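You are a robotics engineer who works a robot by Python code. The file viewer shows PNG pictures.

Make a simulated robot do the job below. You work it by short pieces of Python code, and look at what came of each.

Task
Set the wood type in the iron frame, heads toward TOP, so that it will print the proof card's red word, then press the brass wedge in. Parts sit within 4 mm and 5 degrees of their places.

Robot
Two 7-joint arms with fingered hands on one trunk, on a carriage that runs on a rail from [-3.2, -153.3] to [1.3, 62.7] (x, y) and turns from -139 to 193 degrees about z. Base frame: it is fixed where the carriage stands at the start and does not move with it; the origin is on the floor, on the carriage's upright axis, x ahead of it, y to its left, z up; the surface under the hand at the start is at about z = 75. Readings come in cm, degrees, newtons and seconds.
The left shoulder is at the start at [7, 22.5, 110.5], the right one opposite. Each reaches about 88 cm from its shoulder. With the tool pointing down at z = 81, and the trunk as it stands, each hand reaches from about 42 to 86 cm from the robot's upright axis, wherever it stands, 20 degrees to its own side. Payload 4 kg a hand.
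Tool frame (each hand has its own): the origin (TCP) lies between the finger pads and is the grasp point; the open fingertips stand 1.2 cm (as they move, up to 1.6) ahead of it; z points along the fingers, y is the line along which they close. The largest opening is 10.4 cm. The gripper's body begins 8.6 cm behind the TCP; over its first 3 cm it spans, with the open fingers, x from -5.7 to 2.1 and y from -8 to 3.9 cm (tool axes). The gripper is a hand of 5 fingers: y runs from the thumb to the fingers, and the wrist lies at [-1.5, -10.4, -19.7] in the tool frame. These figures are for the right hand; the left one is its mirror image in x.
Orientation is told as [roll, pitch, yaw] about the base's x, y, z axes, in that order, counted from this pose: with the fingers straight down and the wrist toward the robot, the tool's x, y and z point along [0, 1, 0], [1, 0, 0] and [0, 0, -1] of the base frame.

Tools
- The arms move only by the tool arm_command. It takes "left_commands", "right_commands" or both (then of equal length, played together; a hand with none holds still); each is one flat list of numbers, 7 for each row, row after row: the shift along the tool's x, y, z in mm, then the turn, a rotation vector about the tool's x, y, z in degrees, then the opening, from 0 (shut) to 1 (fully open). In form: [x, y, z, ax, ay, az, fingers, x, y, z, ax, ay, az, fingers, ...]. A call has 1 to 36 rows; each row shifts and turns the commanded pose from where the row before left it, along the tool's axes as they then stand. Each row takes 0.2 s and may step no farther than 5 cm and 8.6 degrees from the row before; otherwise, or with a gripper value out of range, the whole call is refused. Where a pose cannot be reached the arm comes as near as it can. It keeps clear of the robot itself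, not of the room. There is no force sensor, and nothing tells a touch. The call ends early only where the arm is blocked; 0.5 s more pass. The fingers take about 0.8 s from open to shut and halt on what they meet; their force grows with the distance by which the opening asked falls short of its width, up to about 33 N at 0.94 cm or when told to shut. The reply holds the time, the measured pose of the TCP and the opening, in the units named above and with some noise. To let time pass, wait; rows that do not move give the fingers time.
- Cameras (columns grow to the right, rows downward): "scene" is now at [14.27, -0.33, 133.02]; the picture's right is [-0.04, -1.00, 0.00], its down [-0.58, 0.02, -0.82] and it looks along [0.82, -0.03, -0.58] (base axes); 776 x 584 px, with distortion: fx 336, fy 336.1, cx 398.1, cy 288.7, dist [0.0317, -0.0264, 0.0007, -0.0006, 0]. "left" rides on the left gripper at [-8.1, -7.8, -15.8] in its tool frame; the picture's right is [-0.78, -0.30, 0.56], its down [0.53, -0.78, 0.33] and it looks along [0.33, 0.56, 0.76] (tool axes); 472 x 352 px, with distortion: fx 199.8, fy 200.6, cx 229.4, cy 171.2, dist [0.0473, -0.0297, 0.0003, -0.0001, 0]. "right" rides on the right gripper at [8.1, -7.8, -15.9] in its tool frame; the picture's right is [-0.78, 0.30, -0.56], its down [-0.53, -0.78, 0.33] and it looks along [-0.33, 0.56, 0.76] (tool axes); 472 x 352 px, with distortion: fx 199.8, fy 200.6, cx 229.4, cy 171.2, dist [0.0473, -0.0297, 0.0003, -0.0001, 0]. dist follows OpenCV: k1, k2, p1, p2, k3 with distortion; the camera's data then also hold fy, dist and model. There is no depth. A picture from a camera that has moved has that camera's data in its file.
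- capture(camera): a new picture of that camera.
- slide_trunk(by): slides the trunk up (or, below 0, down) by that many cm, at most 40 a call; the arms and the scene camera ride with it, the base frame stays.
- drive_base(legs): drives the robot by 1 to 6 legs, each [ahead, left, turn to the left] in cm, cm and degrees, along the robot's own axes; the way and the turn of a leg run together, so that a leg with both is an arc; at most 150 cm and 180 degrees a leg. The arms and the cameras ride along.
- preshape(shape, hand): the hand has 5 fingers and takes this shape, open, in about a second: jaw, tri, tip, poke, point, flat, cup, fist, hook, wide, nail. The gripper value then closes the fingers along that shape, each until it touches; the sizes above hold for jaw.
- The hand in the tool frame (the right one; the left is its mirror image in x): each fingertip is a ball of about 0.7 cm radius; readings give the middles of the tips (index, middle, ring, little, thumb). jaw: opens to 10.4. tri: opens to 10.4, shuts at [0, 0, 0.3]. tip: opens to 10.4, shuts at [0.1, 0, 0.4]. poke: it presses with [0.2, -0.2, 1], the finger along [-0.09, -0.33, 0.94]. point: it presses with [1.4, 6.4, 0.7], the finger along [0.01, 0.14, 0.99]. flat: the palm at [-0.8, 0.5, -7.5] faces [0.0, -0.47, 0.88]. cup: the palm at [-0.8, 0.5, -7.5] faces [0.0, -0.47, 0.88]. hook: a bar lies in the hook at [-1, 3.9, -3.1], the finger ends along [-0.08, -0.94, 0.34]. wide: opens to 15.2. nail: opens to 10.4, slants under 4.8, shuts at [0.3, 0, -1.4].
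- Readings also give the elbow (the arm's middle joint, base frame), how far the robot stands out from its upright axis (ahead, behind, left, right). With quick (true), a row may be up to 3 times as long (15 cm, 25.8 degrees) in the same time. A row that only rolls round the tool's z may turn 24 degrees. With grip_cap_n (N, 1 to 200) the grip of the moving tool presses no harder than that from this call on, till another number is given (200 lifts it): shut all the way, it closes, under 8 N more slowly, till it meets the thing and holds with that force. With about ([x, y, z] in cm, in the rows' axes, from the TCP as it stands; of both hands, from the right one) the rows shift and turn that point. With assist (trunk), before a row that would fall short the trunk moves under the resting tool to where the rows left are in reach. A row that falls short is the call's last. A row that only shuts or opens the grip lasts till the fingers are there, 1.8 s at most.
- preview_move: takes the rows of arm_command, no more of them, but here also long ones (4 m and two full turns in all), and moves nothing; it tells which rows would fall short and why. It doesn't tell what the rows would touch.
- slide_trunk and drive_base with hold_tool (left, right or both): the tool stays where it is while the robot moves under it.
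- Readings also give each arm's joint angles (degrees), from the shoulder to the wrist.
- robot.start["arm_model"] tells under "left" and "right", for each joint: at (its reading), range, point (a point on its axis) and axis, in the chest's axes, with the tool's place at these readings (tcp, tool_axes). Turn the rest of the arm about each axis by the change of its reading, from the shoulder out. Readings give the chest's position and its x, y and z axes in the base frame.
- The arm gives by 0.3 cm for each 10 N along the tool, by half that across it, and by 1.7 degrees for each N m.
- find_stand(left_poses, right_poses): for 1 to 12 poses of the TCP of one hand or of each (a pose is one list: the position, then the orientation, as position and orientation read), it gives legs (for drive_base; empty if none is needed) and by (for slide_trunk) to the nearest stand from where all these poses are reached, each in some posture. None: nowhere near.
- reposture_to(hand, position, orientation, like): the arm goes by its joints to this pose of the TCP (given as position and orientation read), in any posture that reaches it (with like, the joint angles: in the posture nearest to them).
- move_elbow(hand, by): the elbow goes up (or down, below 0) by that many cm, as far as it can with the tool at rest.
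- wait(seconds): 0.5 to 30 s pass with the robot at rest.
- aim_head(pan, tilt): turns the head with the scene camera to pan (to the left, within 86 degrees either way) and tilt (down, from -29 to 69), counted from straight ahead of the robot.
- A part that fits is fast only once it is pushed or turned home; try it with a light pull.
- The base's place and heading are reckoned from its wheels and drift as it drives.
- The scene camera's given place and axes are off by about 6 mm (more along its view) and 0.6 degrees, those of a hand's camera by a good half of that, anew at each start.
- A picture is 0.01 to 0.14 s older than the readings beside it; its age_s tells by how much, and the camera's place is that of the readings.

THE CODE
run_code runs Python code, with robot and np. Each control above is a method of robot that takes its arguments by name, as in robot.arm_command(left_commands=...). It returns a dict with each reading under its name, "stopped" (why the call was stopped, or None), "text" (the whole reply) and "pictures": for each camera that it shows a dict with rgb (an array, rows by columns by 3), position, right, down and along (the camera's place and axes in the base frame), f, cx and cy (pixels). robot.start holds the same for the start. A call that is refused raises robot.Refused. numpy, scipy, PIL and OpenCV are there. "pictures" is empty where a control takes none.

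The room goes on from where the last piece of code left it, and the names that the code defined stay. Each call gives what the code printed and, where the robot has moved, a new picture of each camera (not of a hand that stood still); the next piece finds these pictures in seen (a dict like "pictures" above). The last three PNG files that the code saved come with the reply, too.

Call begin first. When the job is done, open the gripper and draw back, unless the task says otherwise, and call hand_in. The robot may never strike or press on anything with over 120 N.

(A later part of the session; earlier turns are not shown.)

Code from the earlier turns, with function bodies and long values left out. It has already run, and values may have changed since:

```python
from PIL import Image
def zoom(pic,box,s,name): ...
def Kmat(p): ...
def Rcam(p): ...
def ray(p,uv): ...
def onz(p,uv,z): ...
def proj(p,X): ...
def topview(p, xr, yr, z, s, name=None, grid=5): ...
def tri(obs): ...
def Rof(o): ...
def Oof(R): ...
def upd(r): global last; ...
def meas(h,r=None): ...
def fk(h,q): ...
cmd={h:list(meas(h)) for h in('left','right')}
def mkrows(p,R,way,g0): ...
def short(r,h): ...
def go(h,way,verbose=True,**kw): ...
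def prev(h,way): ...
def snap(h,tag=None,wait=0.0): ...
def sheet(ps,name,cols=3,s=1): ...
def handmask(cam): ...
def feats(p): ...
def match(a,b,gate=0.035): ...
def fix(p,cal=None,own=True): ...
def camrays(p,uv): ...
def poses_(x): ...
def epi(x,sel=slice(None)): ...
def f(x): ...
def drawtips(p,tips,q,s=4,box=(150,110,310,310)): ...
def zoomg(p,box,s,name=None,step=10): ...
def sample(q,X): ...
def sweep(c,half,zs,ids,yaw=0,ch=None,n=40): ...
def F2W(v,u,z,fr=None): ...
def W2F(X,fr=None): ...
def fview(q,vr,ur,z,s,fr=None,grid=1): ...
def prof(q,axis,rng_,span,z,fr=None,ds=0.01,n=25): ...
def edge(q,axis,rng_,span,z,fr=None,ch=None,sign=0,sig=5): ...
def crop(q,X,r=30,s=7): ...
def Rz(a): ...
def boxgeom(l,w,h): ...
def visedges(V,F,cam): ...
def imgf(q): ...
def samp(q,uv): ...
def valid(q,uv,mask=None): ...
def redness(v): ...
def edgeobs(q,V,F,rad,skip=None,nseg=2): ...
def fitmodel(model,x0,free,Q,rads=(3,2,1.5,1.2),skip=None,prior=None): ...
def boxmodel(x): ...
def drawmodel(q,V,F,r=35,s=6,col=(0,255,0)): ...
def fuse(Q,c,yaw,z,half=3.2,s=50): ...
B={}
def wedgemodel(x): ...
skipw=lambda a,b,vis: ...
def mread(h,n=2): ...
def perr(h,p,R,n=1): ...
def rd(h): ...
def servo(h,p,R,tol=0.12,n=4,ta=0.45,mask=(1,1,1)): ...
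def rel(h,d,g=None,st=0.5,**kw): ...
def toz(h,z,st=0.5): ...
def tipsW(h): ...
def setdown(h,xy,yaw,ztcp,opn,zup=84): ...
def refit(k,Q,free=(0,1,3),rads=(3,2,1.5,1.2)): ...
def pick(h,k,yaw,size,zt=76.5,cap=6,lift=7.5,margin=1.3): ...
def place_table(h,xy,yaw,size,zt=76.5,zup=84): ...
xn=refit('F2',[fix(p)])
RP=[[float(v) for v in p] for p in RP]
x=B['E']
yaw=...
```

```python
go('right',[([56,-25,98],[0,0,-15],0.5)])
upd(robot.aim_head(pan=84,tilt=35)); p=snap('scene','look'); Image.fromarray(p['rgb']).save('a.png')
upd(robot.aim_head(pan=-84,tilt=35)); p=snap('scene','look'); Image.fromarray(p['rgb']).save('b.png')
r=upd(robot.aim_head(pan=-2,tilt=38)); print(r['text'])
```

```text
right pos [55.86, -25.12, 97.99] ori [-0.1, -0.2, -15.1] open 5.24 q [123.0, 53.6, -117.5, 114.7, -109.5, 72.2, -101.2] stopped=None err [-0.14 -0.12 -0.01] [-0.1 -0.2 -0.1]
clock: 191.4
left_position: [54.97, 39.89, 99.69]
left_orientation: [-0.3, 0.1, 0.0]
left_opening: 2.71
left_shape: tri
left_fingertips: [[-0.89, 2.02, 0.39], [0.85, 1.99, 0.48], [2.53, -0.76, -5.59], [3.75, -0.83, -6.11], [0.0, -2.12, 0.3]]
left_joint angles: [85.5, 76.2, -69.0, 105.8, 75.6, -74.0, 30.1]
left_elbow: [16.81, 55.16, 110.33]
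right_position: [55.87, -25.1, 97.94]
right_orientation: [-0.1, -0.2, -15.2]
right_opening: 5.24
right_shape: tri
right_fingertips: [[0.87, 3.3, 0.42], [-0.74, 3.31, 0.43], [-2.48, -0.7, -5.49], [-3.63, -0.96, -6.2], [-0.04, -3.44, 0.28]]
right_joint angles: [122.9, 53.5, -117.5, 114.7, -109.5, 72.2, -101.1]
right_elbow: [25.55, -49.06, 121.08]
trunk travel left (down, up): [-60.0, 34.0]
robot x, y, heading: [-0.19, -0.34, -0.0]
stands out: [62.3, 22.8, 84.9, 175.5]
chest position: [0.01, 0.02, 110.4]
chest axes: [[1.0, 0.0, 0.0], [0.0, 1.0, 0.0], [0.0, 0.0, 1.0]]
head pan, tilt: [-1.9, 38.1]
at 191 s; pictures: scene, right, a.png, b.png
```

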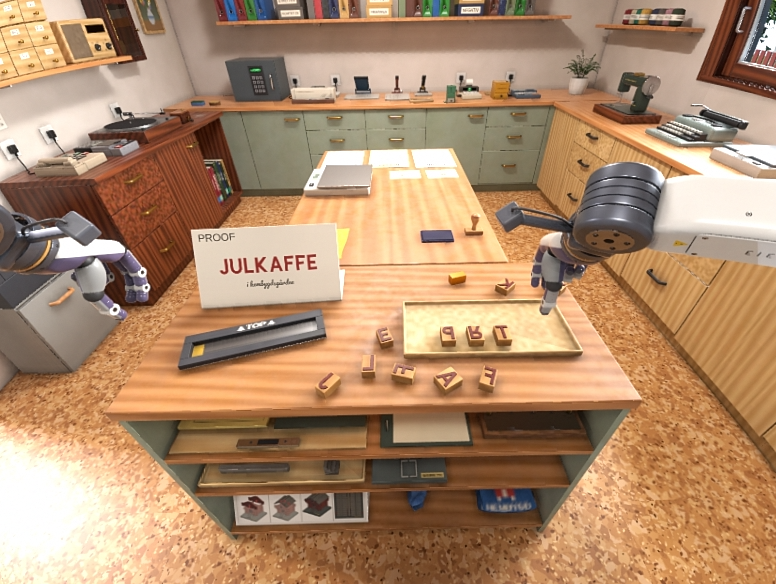

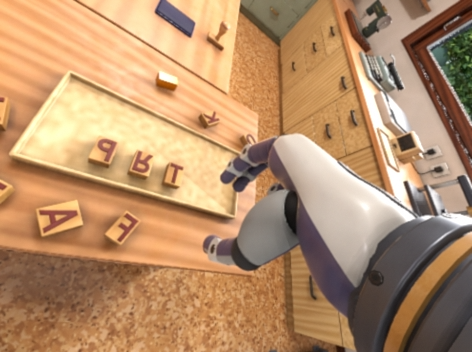

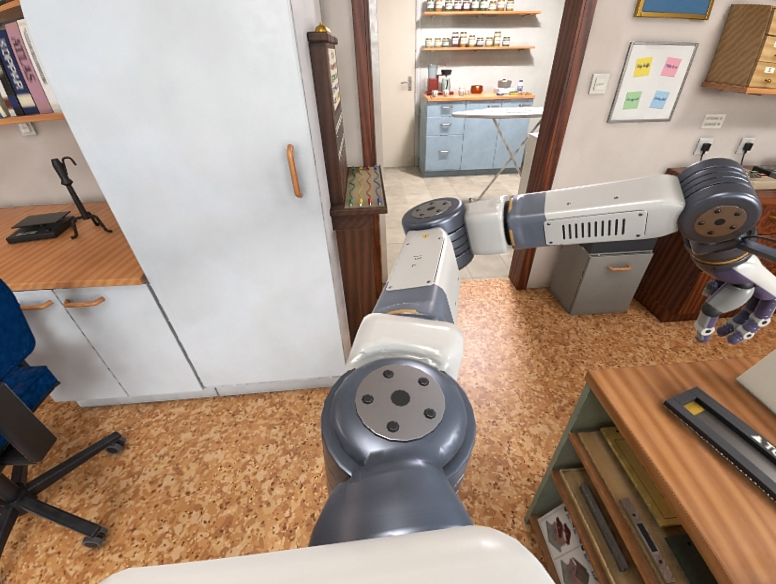

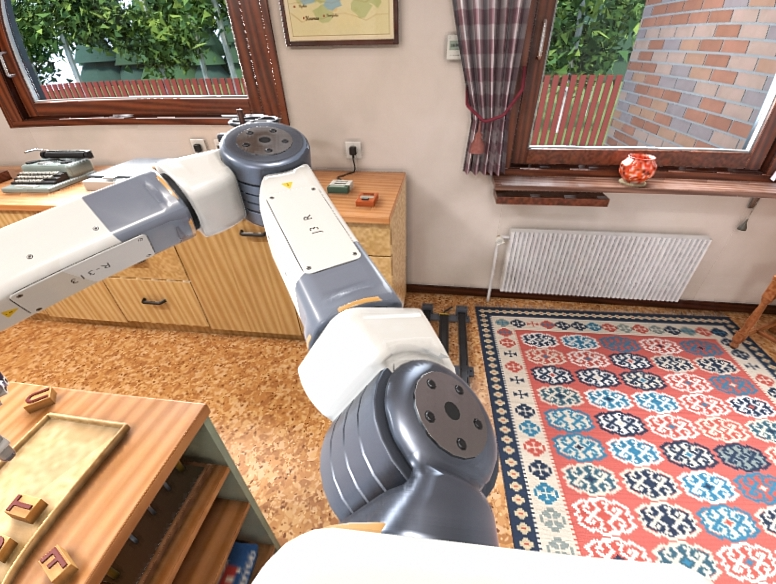

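```python
def ride(fn,**kw):
    before={h:meas(h) for h in cmd}
    r=upd(fn(**kw))
    for h in cmd:
        p0,Rm0=before[h]; p1,Rm1=meas(h)
        dR=Rm1@Rm0.T
        cmd[h]=[p1+dR@(cmd[h][0]-p0),dR@cmd[h][1]]
    return r
r=ride(robot.drive_base,legs=[[-0.43,-20.94,0],[0,0,55]]); print(r['text'])
upd(robot.aim_head(pan=-50,tilt=40))
for k,yaw in(('U',B['U'][3]+90),('K',B['K'][3]),('W',B['W'][3]+90)):
    x=B[k]
    print(k,yaw,prev('right',[([62,-20,92],[0,0,0]),([x[0],x[1],85],[0,0,yaw]),([x[0],x[1],76.5],[0,0,yaw]),([x[0],x[1],85],[0,0,yaw]),([60,0,86],[0,0,20]),([56,22,85],[0,0,60]),([56,22,76.5],[0,0,60])]).split('\n')[0])
```

```text
clock: 195.6
left_position: [-1.7, 47.6, 99.68]
left_orientation: [-0.3, 0.1, 55.1]
left_opening: 2.71
left_shape: tri
left_fingertips: [[-0.89, 2.02, 0.39], [0.85, 1.99, 0.48], [2.53, -0.76, -5.59], [3.75, -0.83, -6.11], [0.0, -2.12, 0.3]]
left_joint angles: [85.5, 76.2, -69.0, 105.8, 75.6, -74.0, 30.1]
left_elbow: [-36.05, 25.05, 110.29]
right_position: [52.27, 11.06, 98.01]
right_orientation: [-0.1, -0.3, 39.9]
right_opening: 5.24
right_shape: tri
right_fingertips: [[0.87, 3.3, 0.42], [-0.74, 3.31, 0.43], [-2.48, -0.7, -5.49], [-3.63, -0.96, -6.2], [-0.04, -3.44, 0.28]]
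right_joint angles: [122.9, 53.6, -117.5, 114.6, -109.5, 72.2, -101.2]
right_elbow: [54.28, -27.31, 121.34]
trunk travel left (down, up): [-59.8, 34.2]
robot x, y, heading: [-0.38, -20.49, 55.4]
stands out: [94.5, 135.8, 68.9, 96.5]
chest position: [-0.49, -20.35, 110.35]
chest axes: [[0.5723, 0.8201, 0.0], [-0.8201, 0.5723, 0.0003], [0.0003, -0.0002, 1.0]]
head pan, tilt: [-1.9, 38.1]
U -49.45798467112559 every row is in reach
K -47.305958599532474 every row is in reach
W 15.741906094833297 every row is in reach
at 197 s; pictures: scene, right, left
```

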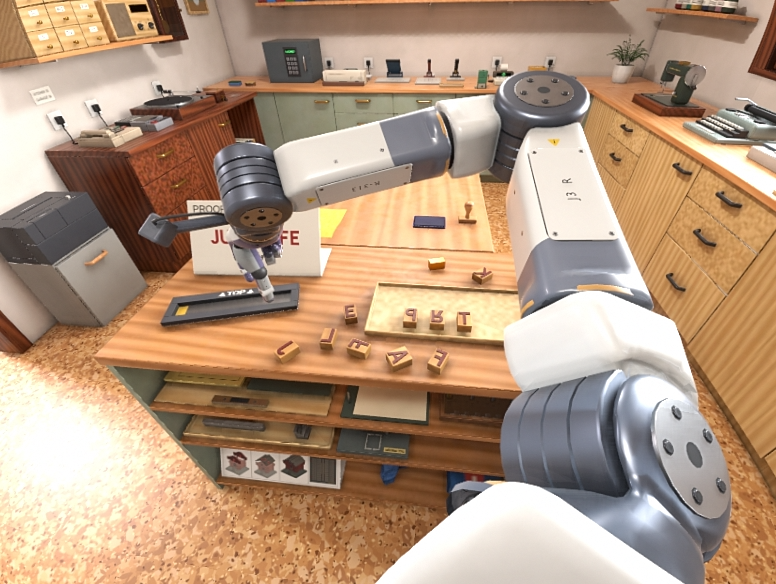

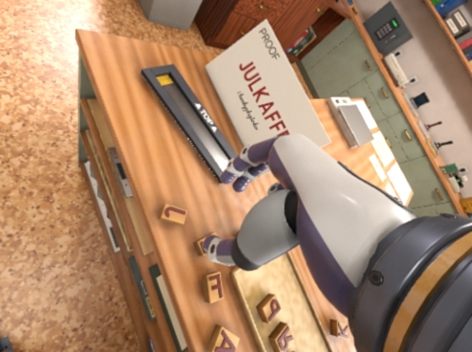

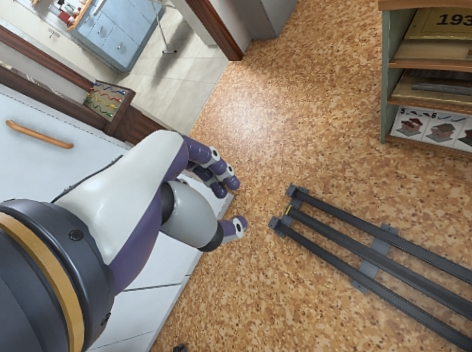

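```python
x=B['U']; yaw=x[3]+90
go('right',[([62,-20,92],[0,0,0],0.55),([x[0]-3,x[1]+3,86],[0,0,-25])])
pa=snap('right',wait=0.5)
go('right',[([x[0],x[1],84],[0,0,yaw])])
pb=snap('right',wait=0.5)
sheet([drawmodel(fix(p),*(wedgemodel if k=='W' else boxmodel)(B[k]),45,5) for p in(pa,pb) for k in('U','K')],'a.png',4)
```

```text
right pos [81.62, -42.19, 85.86] ori [-0.2, -0.1, -25.1] open 5.65 q [128.8, 114.2, -117.5, 86.1, -136.2, 76.2, -123.3] stopped=None err [-0.08 -0.32 -0.14] [-0.2 -0.  -0.1]
right pos [84.43, -45.04, 83.87] ori [0.1, 0.1, -49.8] open 5.65 q [124.0, 102.9, -125.2, 71.3, -132.6, 78.2, -98.9] stopped=None err [-0.27 -0.17 -0.13] [ 0.1 -0.  -0.3]
at 204 s; pictures: scene, right, a.png
```

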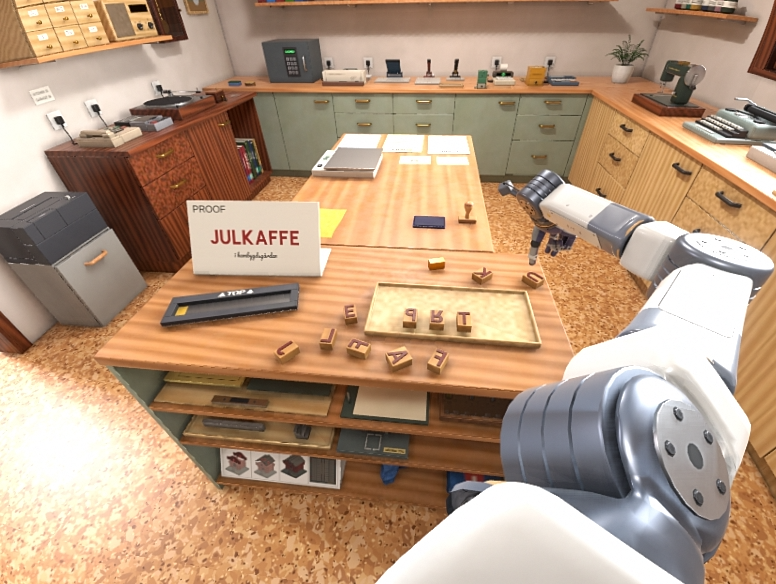

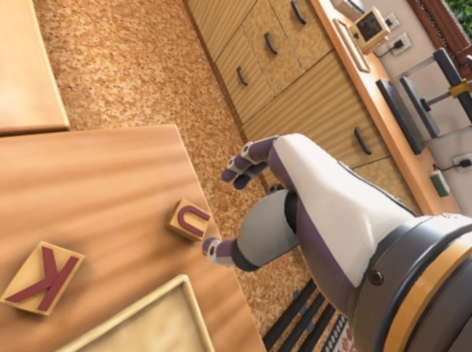

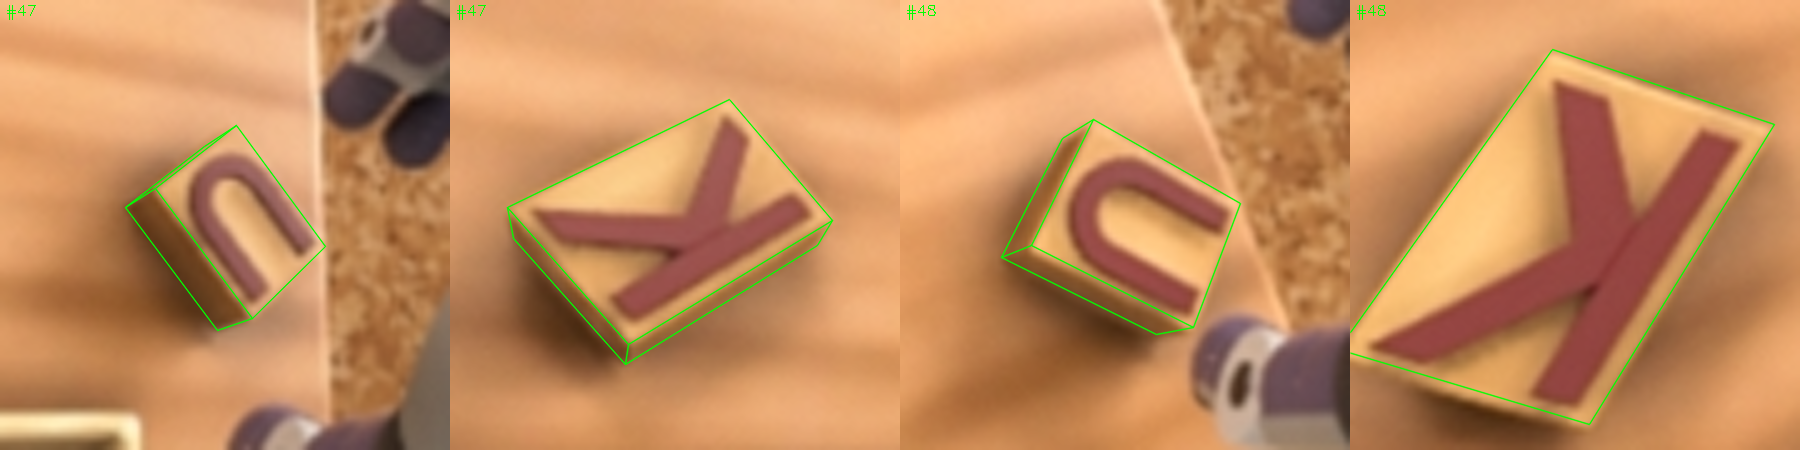

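```python
Q=[fix(pa),fix(pb)]
for k in('U','K'):
    x=refit(k,Q,free=(0,1,3,4,5),rads=(2,1.5,1.2)); print(x.round(2)); B[k]=x; B[k][4]=4.47
pick('right','U',B['U'][3]+90,3.35,zt=76.45);
```

```text
refit U [  84.62  -44.83   74.82 -140.02] shift [-0.08  0.04  0.   -0.56] res 0.23 24
[  84.62  -44.83   74.82 -140.02    4.47    3.39    2.1 ]
refit K [ 85.54 -31.57  74.82 -47.26] shift [-0.05  0.01  0.    0.04] res 0.04 12
[ 85.54 -31.57  74.82 -47.26   4.58   3.47   2.1 ]
servo (array([ 0.03,  0.04, -0.15]), array([ 0.2,  0.1, -0.2]))
at right pos [84.6, -44.84, 76.55] ori [0.2, 0.1, -49.7] open 4.75 q [105.6, 93.9, -135.1, 64.8, -119.7, 58.7, -85.6] stopped=None
closed 3.06 [[0.81, 2.06, 0.4], [-0.73, 2.24, 0.35], [-2.53, -0.69, -6.08], [-3.62, -0.69, -6.72], [0.03, -2.41, 0.26]]
lifted 3.01 [[0.85, 2.12, 0.34], [-0.73, 2.24, 0.35], [-2.43, -0.47, -6.42], [-3.65, -0.52, -7.12], [0.03, -2.41, 0.26]]
at 217 s; pictures: scene, right, pick.png
```

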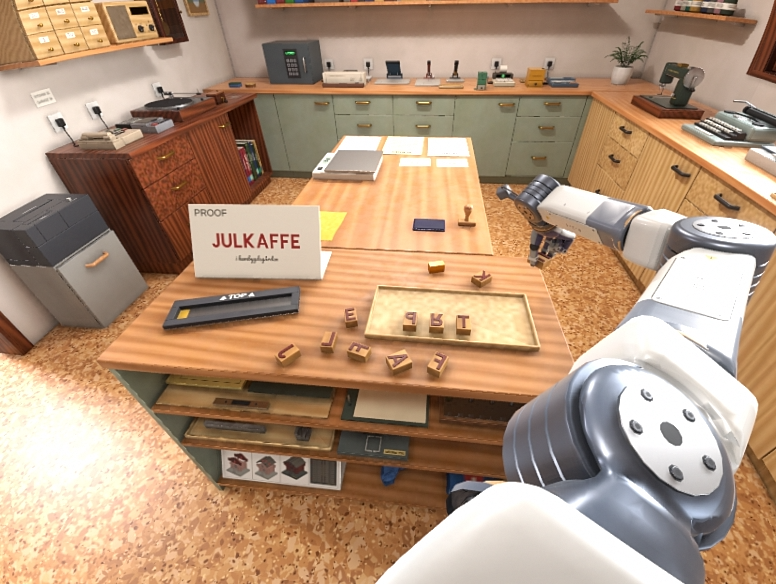

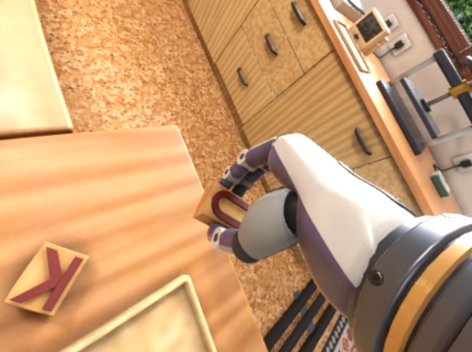

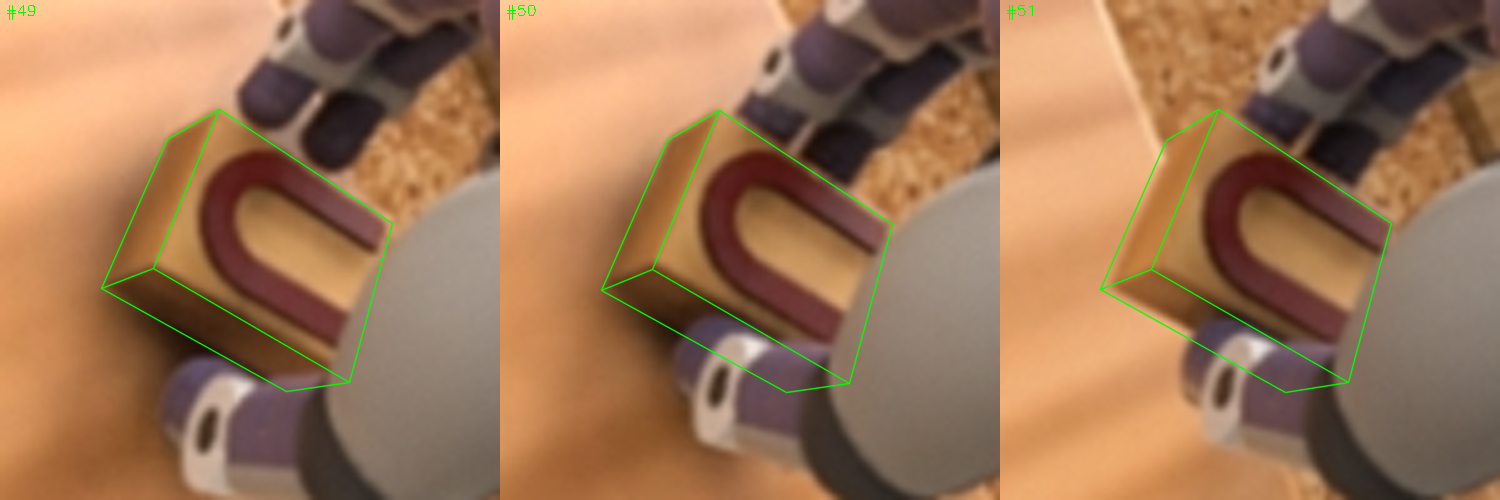

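```python
way=[([80,-38,86],[0,0,-35],None,3,6),([66,-18,86],[0,0,10],None,3,6),([58,5,86],[0,0,45],None,3,6),([56,22,84],[0,0,70],None,3,6)]
t=prev('right',way+[([56,22,76.5],[0,0,70])]).split('\n')[0]; print(t); assert 'every' in t
go('right',way)
place_table('right',(56,22),70,3.39,zt=76.55,zup=85)
x=B['K']; yaw=x[3]
go('right',[([58,5,87],[0,0,45],0.58),([66,-15,87],[0,0,10]),([x[0],x[1],84],[0,0,yaw])])
p=snap('right',wait=0.5); xn=refit('K',[fix(p)])
Image.fromarray(drawmodel(fix(p),*boxmodel(xn),50,5)).save('a.png')
```

```text
every row is in reach
right pos [56.08, 21.81, 84.01] ori [0.0, 0.1, 69.9] open 2.89 q [95.6, 43.8, -111.4, 86.2, -108.0, 41.3, -140.7] stopped=None err [ 0.08 -0.19  0.01] [-0.1  0.  -0.1]
down right pos [55.98, 22.01, 76.69] ori [0.0, 0.0, 69.8] open 3.21 q [88.3, 41.4, -112.2, 82.0, -114.5, 35.6, -136.9] stopped=None
refit U [ 55.99  21.88  74.82 -20.92] shift [ 0.02 -0.15  0.   -0.4 ] res 0.1 17
right pos [85.19, -31.89, 83.74] ori [0.2, 0.0, -47.5] open 5.92 q [93.5, 87.0, -106.6, 72.5, -123.5, 78.6, -84.2] stopped=None err [-0.35 -0.32 -0.26] [ 0.1 -0.1 -0.2]
refit K [ 85.7  -31.63  74.82 -47.27] shift [ 0.16 -0.05  0.   -0.  ] res 0.12 16
at 238 s; pictures: scene, right, place.png, a.png
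```

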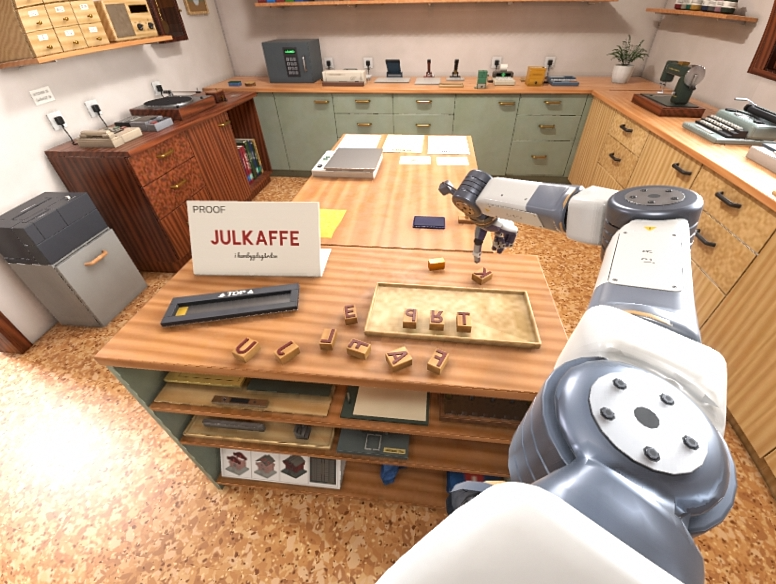

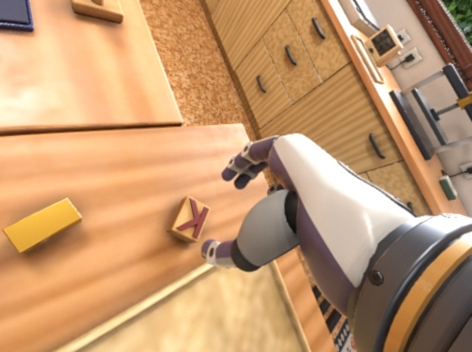

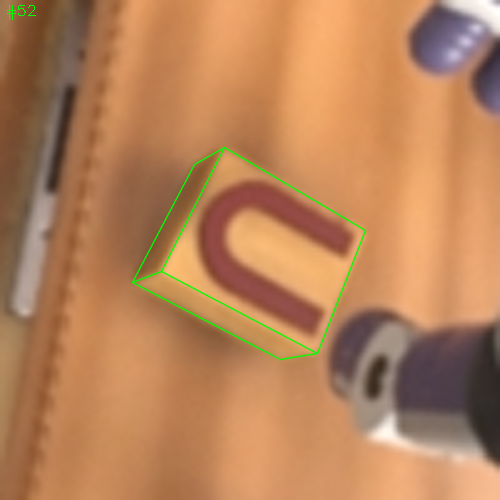

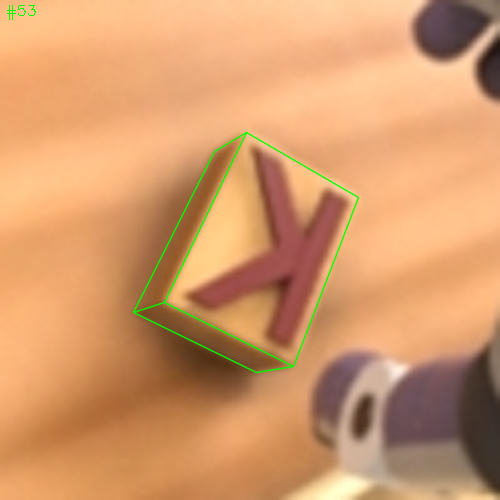

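```python
B['K'][:2]=(B['K'][:2]+xn[:2])/2
pick('right','K',B['K'][3],4.47,zt=76.5);
way=[([80,-28,86],[0,0,-30],None,3,6),([66,-12,86],[0,0,5],None,3,6),([58,8,86],[0,0,25],None,3,6),([56,31,84],[0,0,30],None,3,6)]
t=prev('right',way+[([56,31,76.5],[0,0,30])]).split('\n')[0]; print(t)
```

```text
servo (array([-0.03,  0.04, -0.15]), array([ 0.2, -0.1, -0. ]))
at right pos [85.6, -31.6, 76.55] ori [0.1, -0.1, -46.9] open 5.81 q [84.1, 82.5, -110.2, 67.5, -120.5, 67.8, -78.4] stopped=None
closed 3.99 [[0.94, 2.61, 0.38], [-0.88, 2.57, 0.33], [-2.53, -0.69, -6.41], [-3.62, -0.63, -6.87], [0.01, -2.95, 0.29]]
lifted 4.02 [[0.94, 2.61, 0.38], [-0.88, 2.57, 0.33], [-2.52, -0.47, -6.49], [-3.65, -0.52, -7.17], [0.01, -2.95, 0.29]]
every row is in reach
at 251 s; pictures: scene, right, pick.png
```

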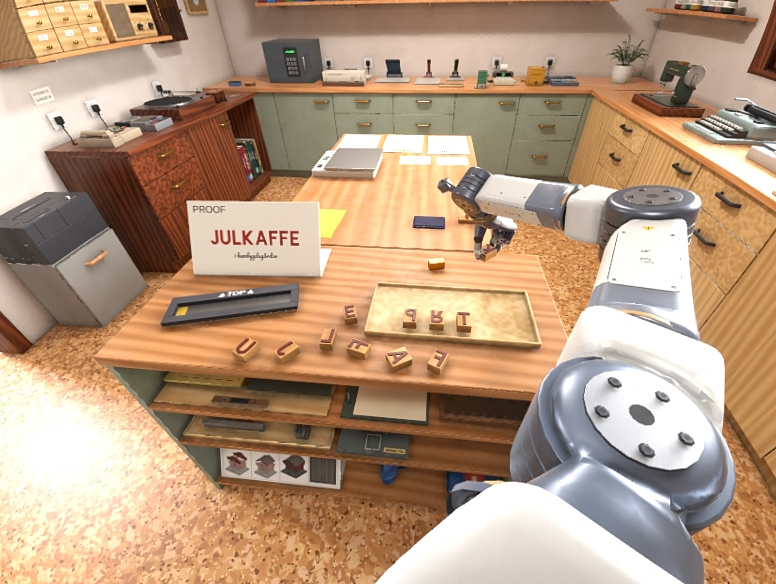

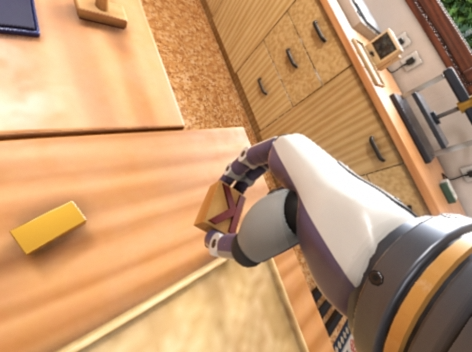

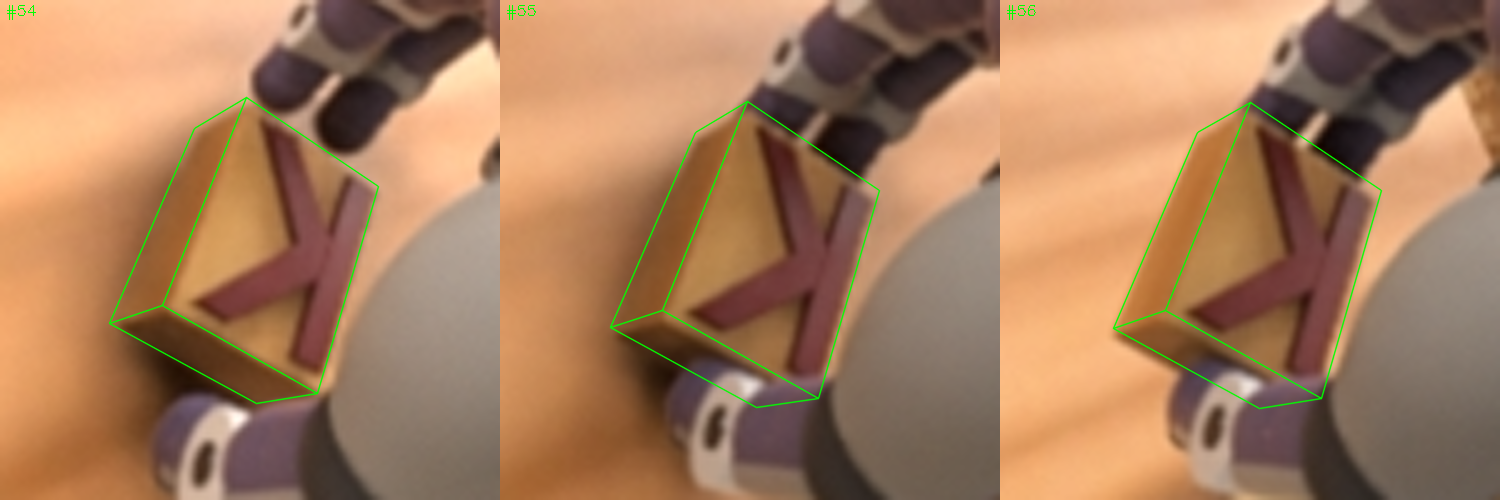

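```python
go('right',way)
place_table('right',(56,31),30,4.47,zt=76.55,zup=85)
x=B['W']; yaw=x[3]+90
go('right',[([58,8,87],[0,0,25],0.45),([68,-12,87],[0,0,15]),([x[0]-2,x[1]-2,86],[0,0,-10])])
pa=snap('right',wait=0.5)
go('right',[([x[0],x[1],84],[0,0,yaw])])
p=snap('right',wait=0.5); xn=refit('W',[fix(p),fix(pa)])
sheet([drawmodel(fix(q),*wedgemodel(xn),40,7) for q in(pa,p)],'a.png',2)
for xy,yw in(((76,6),70),((76,6),50),((56,40),80)):
    print(xy,yw,prev('right',[([x[0],x[1],76.8],[0,0,yaw]),([x[0],x[1],85],[0,0,yaw]),([70,-5,85],[0,0,35]),([xy[0],xy[1],84],[0,0,yw]),([xy[0],xy[1],76.8],[0,0,yw])]).split('\n')[0])
```

```text
right pos [56.15, 30.9, 83.53] ori [-0.3, 0.1, 29.6] open 3.97 q [86.7, 21.2, -98.9, 62.0, -124.4, 67.7, -103.1] stopped=None err [ 0.15 -0.1  -0.47] [-0.3 -0.1 -0.4]
down right pos [55.98, 31.23, 76.57] ori [0.4, -0.2, 30.1] open 3.97 q [81.2, 19.1, -100.9, 57.8, -127.9, 61.6, -100.5] stopped=None
refit K [55.97 31.14 74.82 30.75] shift [-0.02 -0.12  0.    1.01] res 0.17 12
right pos [87.73, -21.47, 85.85] ori [0.1, 0.0, -10.2] open 4.59 q [87.1, 83.1, -96.0, 72.4, -121.2, 62.3, -114.5] stopped=None err [-0.18 -0.33 -0.15] [ 0.1 -0.  -0.2]
right pos [89.81, -19.37, 83.92] ori [-0.3, -0.3, 15.2] open 4.59 q [82.9, 80.7, -95.2, 62.2, -103.3, 44.9, -150.3] stopped=None err [-0.1  -0.23 -0.08] [-0.2 -0.4 -0.5]
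refit W [ 89.81 -19.22  74.82 -76.56] shift [-0.1  -0.08  0.   -2.3 ] res 0.27 20
(76, 6) 70 right hand would fall short: row 6, 7 (row 6: joint 7 at its end (1 is at the shoulder); short by 3.3 cm and 10.0 degrees; another posture of the arm reaches the last pose; with assist the robot looks for a place from which the rows are in reach)
(76, 6) 50 every row is in reach
(56, 40) 80 right hand would fall short: row 8, 9 (row 8: joint 7 at its end (1 is at the shoulder); short by 5.4 cm and 6.0 degrees; the last pose is in reach with the trunk moved by -10.0 cm; with assist the robot looks for a place from which the rows are in reach)
at 275 s; pictures: scene, right, place.png, a.png
```

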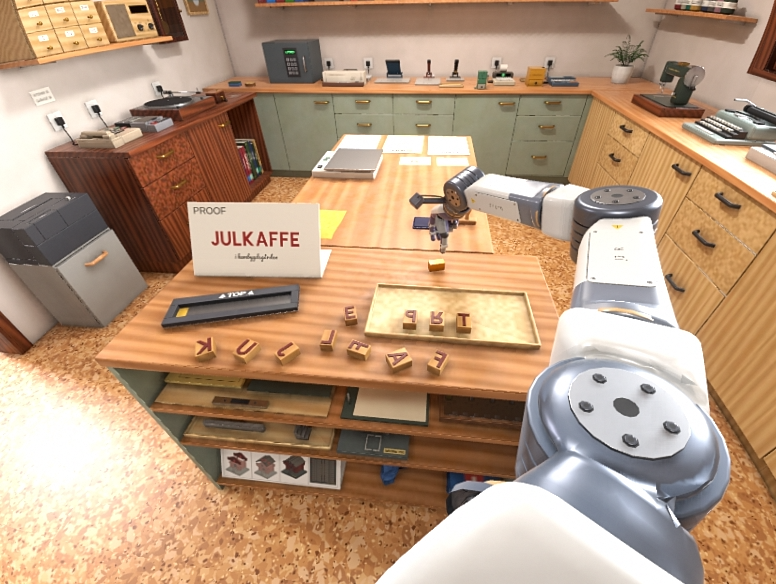

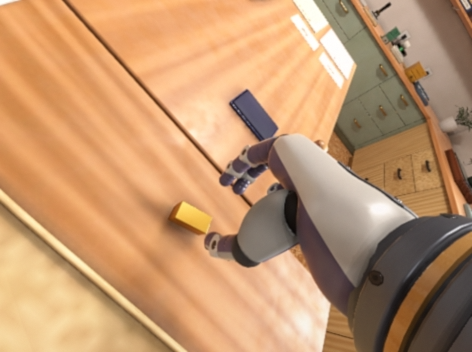

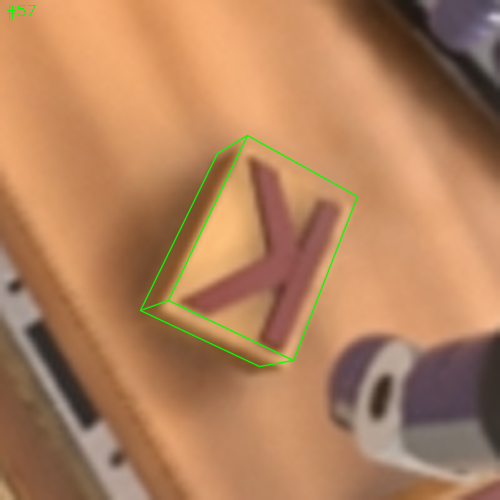

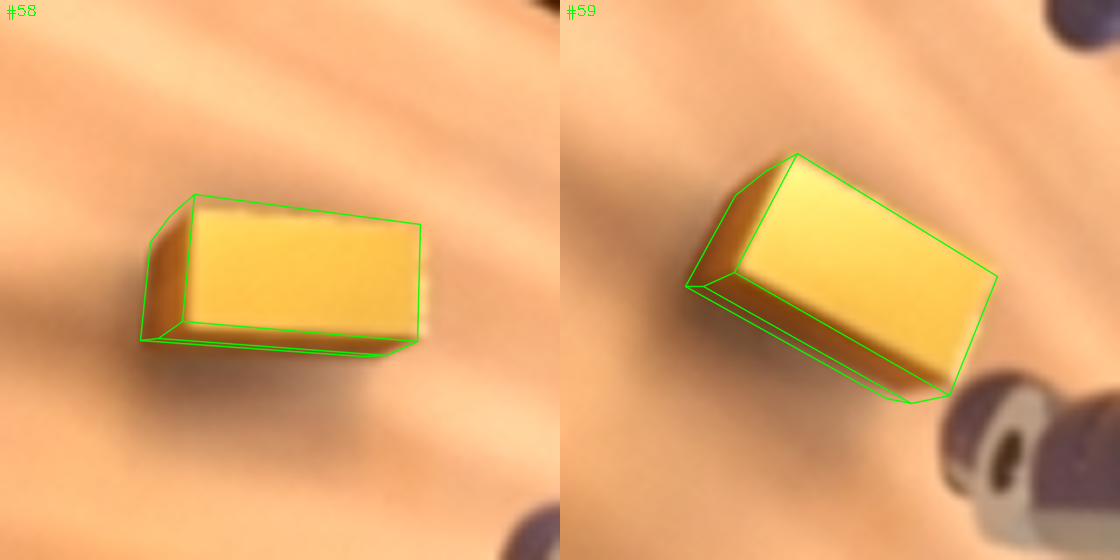

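```python
B['W'][:2]=[89.85,-19.2]
pick('right','W',15.5,2.26,zt=77.0,cap=12);
```

```text
servo (array([ 0.05, -0.1 , -0.13]), array([ 0.3, -0.2,  0.2]))
at right pos [89.8, -19.13, 77.07] ori [-0.2, -0.2, 15.7] open 3.52 q [74.2, 76.7, -97.4, 57.3, -100.2, 34.8, -148.8] stopped=None
closed 1.76 [[0.8, 1.54, 0.43], [-0.92, 1.51, 0.35], [-2.5, -0.58, -6.39], [-3.6, -0.74, -6.9], [-0.04, -1.65, 0.29]]
lifted 1.73 [[0.8, 1.54, 0.43], [-0.92, 1.51, 0.35], [-2.52, -0.46, -6.52], [-3.68, -0.56, -7.0], [-0.04, -1.65, 0.29]]
at 286 s; pictures: scene, right, pick.png
```

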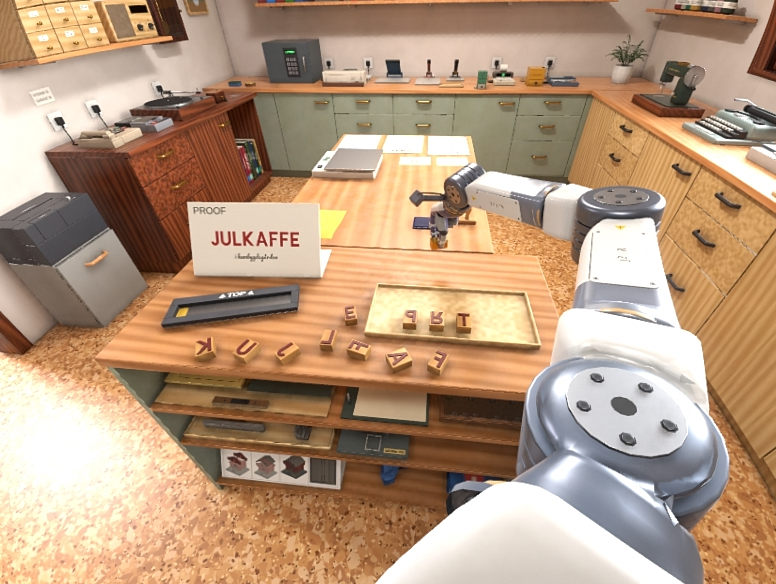

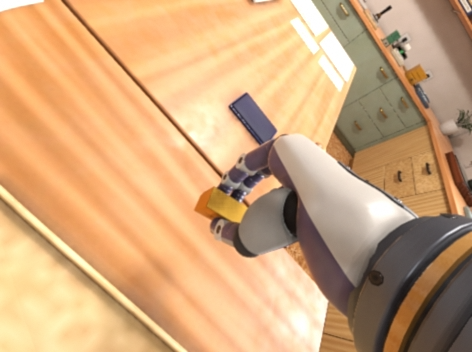

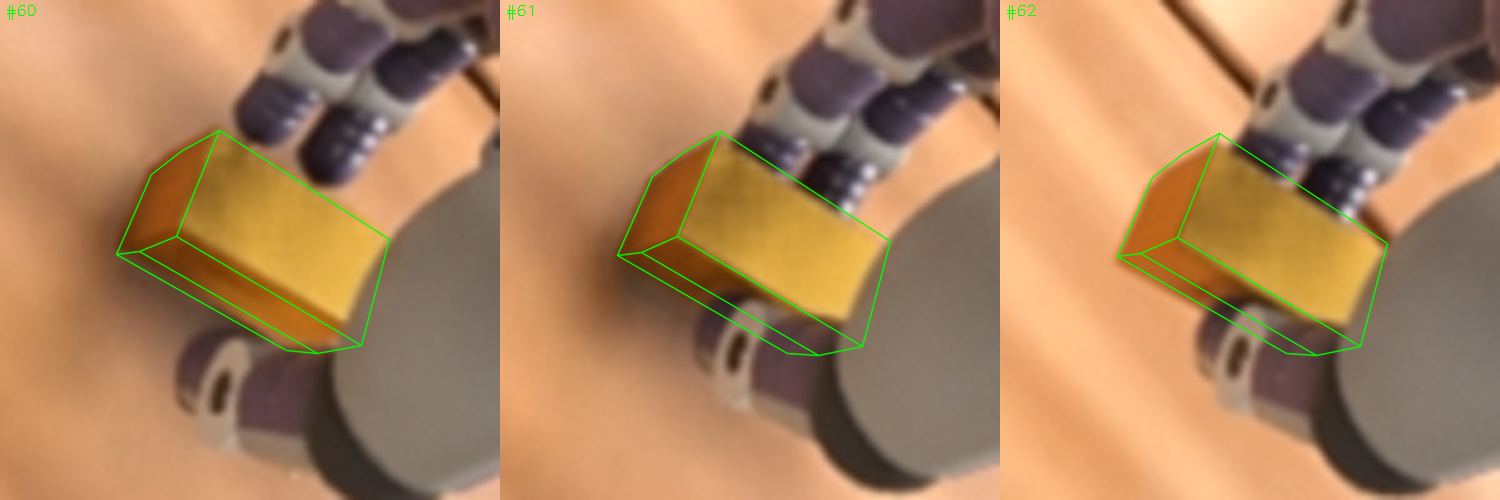

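```python
way=[([78,-10,85],[0,0,25],None,2.5,6),([72,0,85],[0,0,40],None,2.5,6),([73,8,83],[0,0,50],None,2.5,6)]
t=prev('right',way+[([73,8,77],[0,0,50])]).split('\n')[0]; print(t); assert 'every' in t
go('right',way)
place_table('right',(73,8),50,2.26,zt=77.03,zup=85)
go('right',[([62,0,92],[0,0,35]),([55,0,100],[0,0,35])])
```

```text
every row is in reach
right pos [73.05, 7.65, 82.71] ori [0.1, -0.3, 49.6] open 1.67 q [84.1, 63.3, -95.9, 80.2, -109.8, 45.1, -148.0] stopped=None err [ 0.05 -0.35 -0.29] [ 0.3 -0.1 -0.4]
down right pos [73.18, 8.1, 77.2] ori [0.1, -0.1, 50.1] open 1.68 q [78.2, 60.5, -96.8, 76.0, -112.0, 38.5, -146.8] stopped=None
refit W [ 72.97   8.01  74.82 -39.73] shift [-0.28 -0.06  0.    0.12] res 0.3 10
right pos [54.91, -0.23, 99.98] ori [-0.3, 0.0, 34.8] open 3.64 q [98.7, 75.8, -82.8, 126.7, -114.0, 88.8, -110.9] stopped=None err [-0.09 -0.23 -0.02] [-0.2 -0.2 -0.2]
at 300 s; pictures: scene, right, place.png
```

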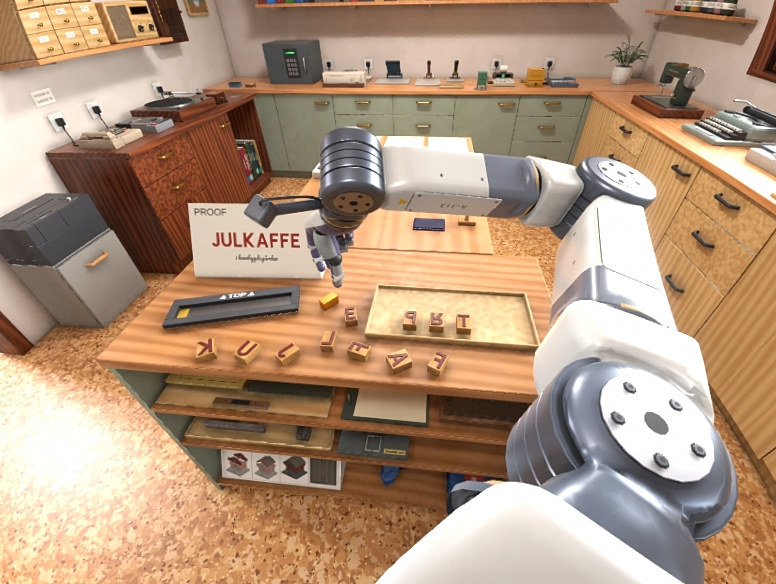

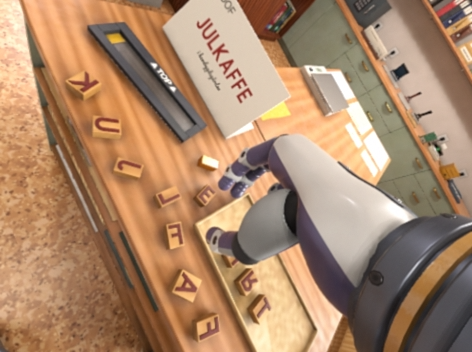

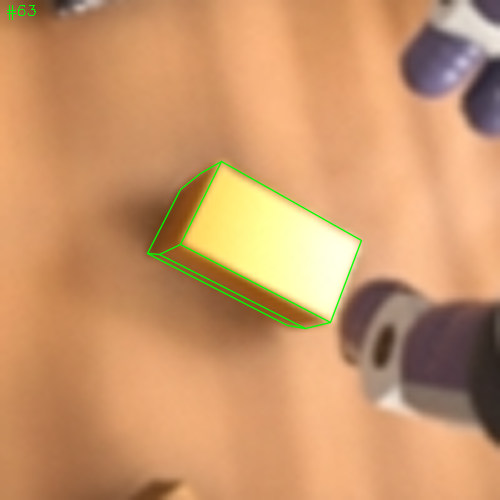

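```python
r=ride(robot.drive_base,legs=[[0,0,-55.4],[0.42,20.2,0],[0,0,-12]]); print(r['text'])
upd(robot.aim_head(pan=25,tilt=45));
```

```text
clock: 305.2
left_position: [62.61, 25.85, 99.67]
left_orientation: [-0.3, 0.1, -13.0]
left_opening: 2.71
left_shape: tri
left_fingertips: [[-0.89, 2.02, 0.39], [0.85, 1.99, 0.48], [2.53, -0.76, -5.59], [3.75, -0.83, -6.11], [0.0, -2.12, 0.3]]
left_joint angles: [78.0, 75.8, -61.6, 106.2, 73.9, -74.6, 29.9]
left_elbow: [29.4, 49.28, 109.76]
right_position: [39.34, -44.27, 99.88]
right_orientation: [-0.2, -0.1, -33.4]
right_opening: 3.64
right_shape: tri
right_fingertips: [[0.74, 2.49, 0.34], [-0.86, 2.63, 0.39], [-2.52, -0.66, -5.54], [-3.66, -0.82, -6.23], [-0.03, -2.66, 0.24]]
right_joint angles: [98.7, 75.9, -82.8, 126.6, -113.9, 88.7, -111.0]
right_elbow: [4.1, -58.11, 112.78]
trunk travel left (down, up): [-60.7, 33.3]
robot x, y, heading: [-0.05, -0.45, -13.1]
stands out: [60.7, 30.0, 85.9, 173.7]
chest position: [-0.0, -0.39, 111.19]
chest axes: [[0.9738, -0.2273, 0.0], [0.2273, 0.9738, -0.0007], [0.0002, 0.0007, 1.0]]
head pan, tilt: [-50.0, 39.9]
at 307 s; pictures: scene, right, left
```

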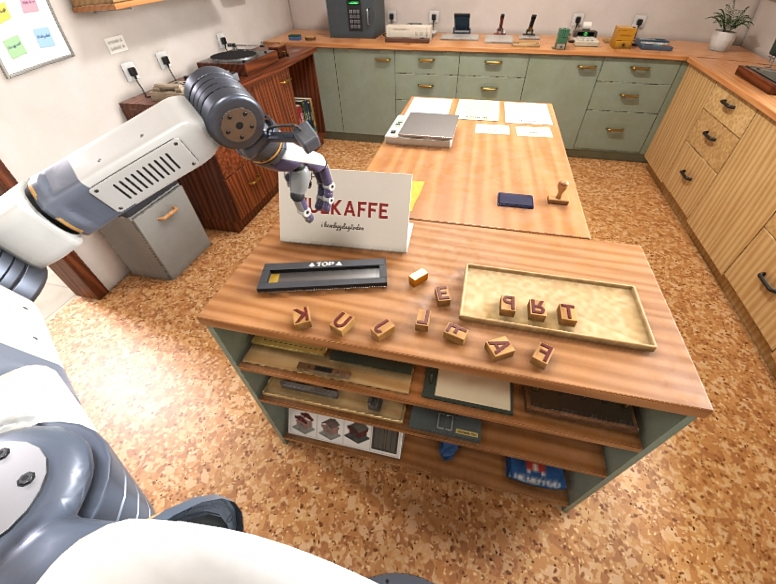

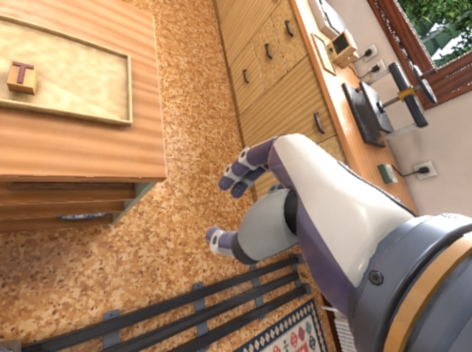

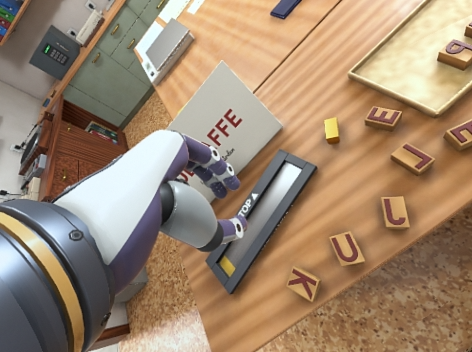

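```python
S2=[]
poses=[([62,42,86],[0,0,15]),([66,34,83],[0,0,15]),([69,27,82],[0,0,15]),([71,21,82],[0,0,15]),([62,20,84],[0,0,10]),([58,30,84],[0,0,5]),([57,20,84],[0,0,-15]),([59,10,84],[0,0,-25]),([58,-2,84],[0,0,-35]),([57,-13,84],[0,0,-40])]
for p in poses:
    t=prev('left',[p]).split('\n')[0]
    if 'every row' not in t: print('skip',p,t); continue
    go('left',[p+(0.56,)],verbose=False); S2.append(snap('left','s2',0.5))
sheet(S2,'a.png',3)
```

```text
at 325 s; pictures: scene, left, a.png
```

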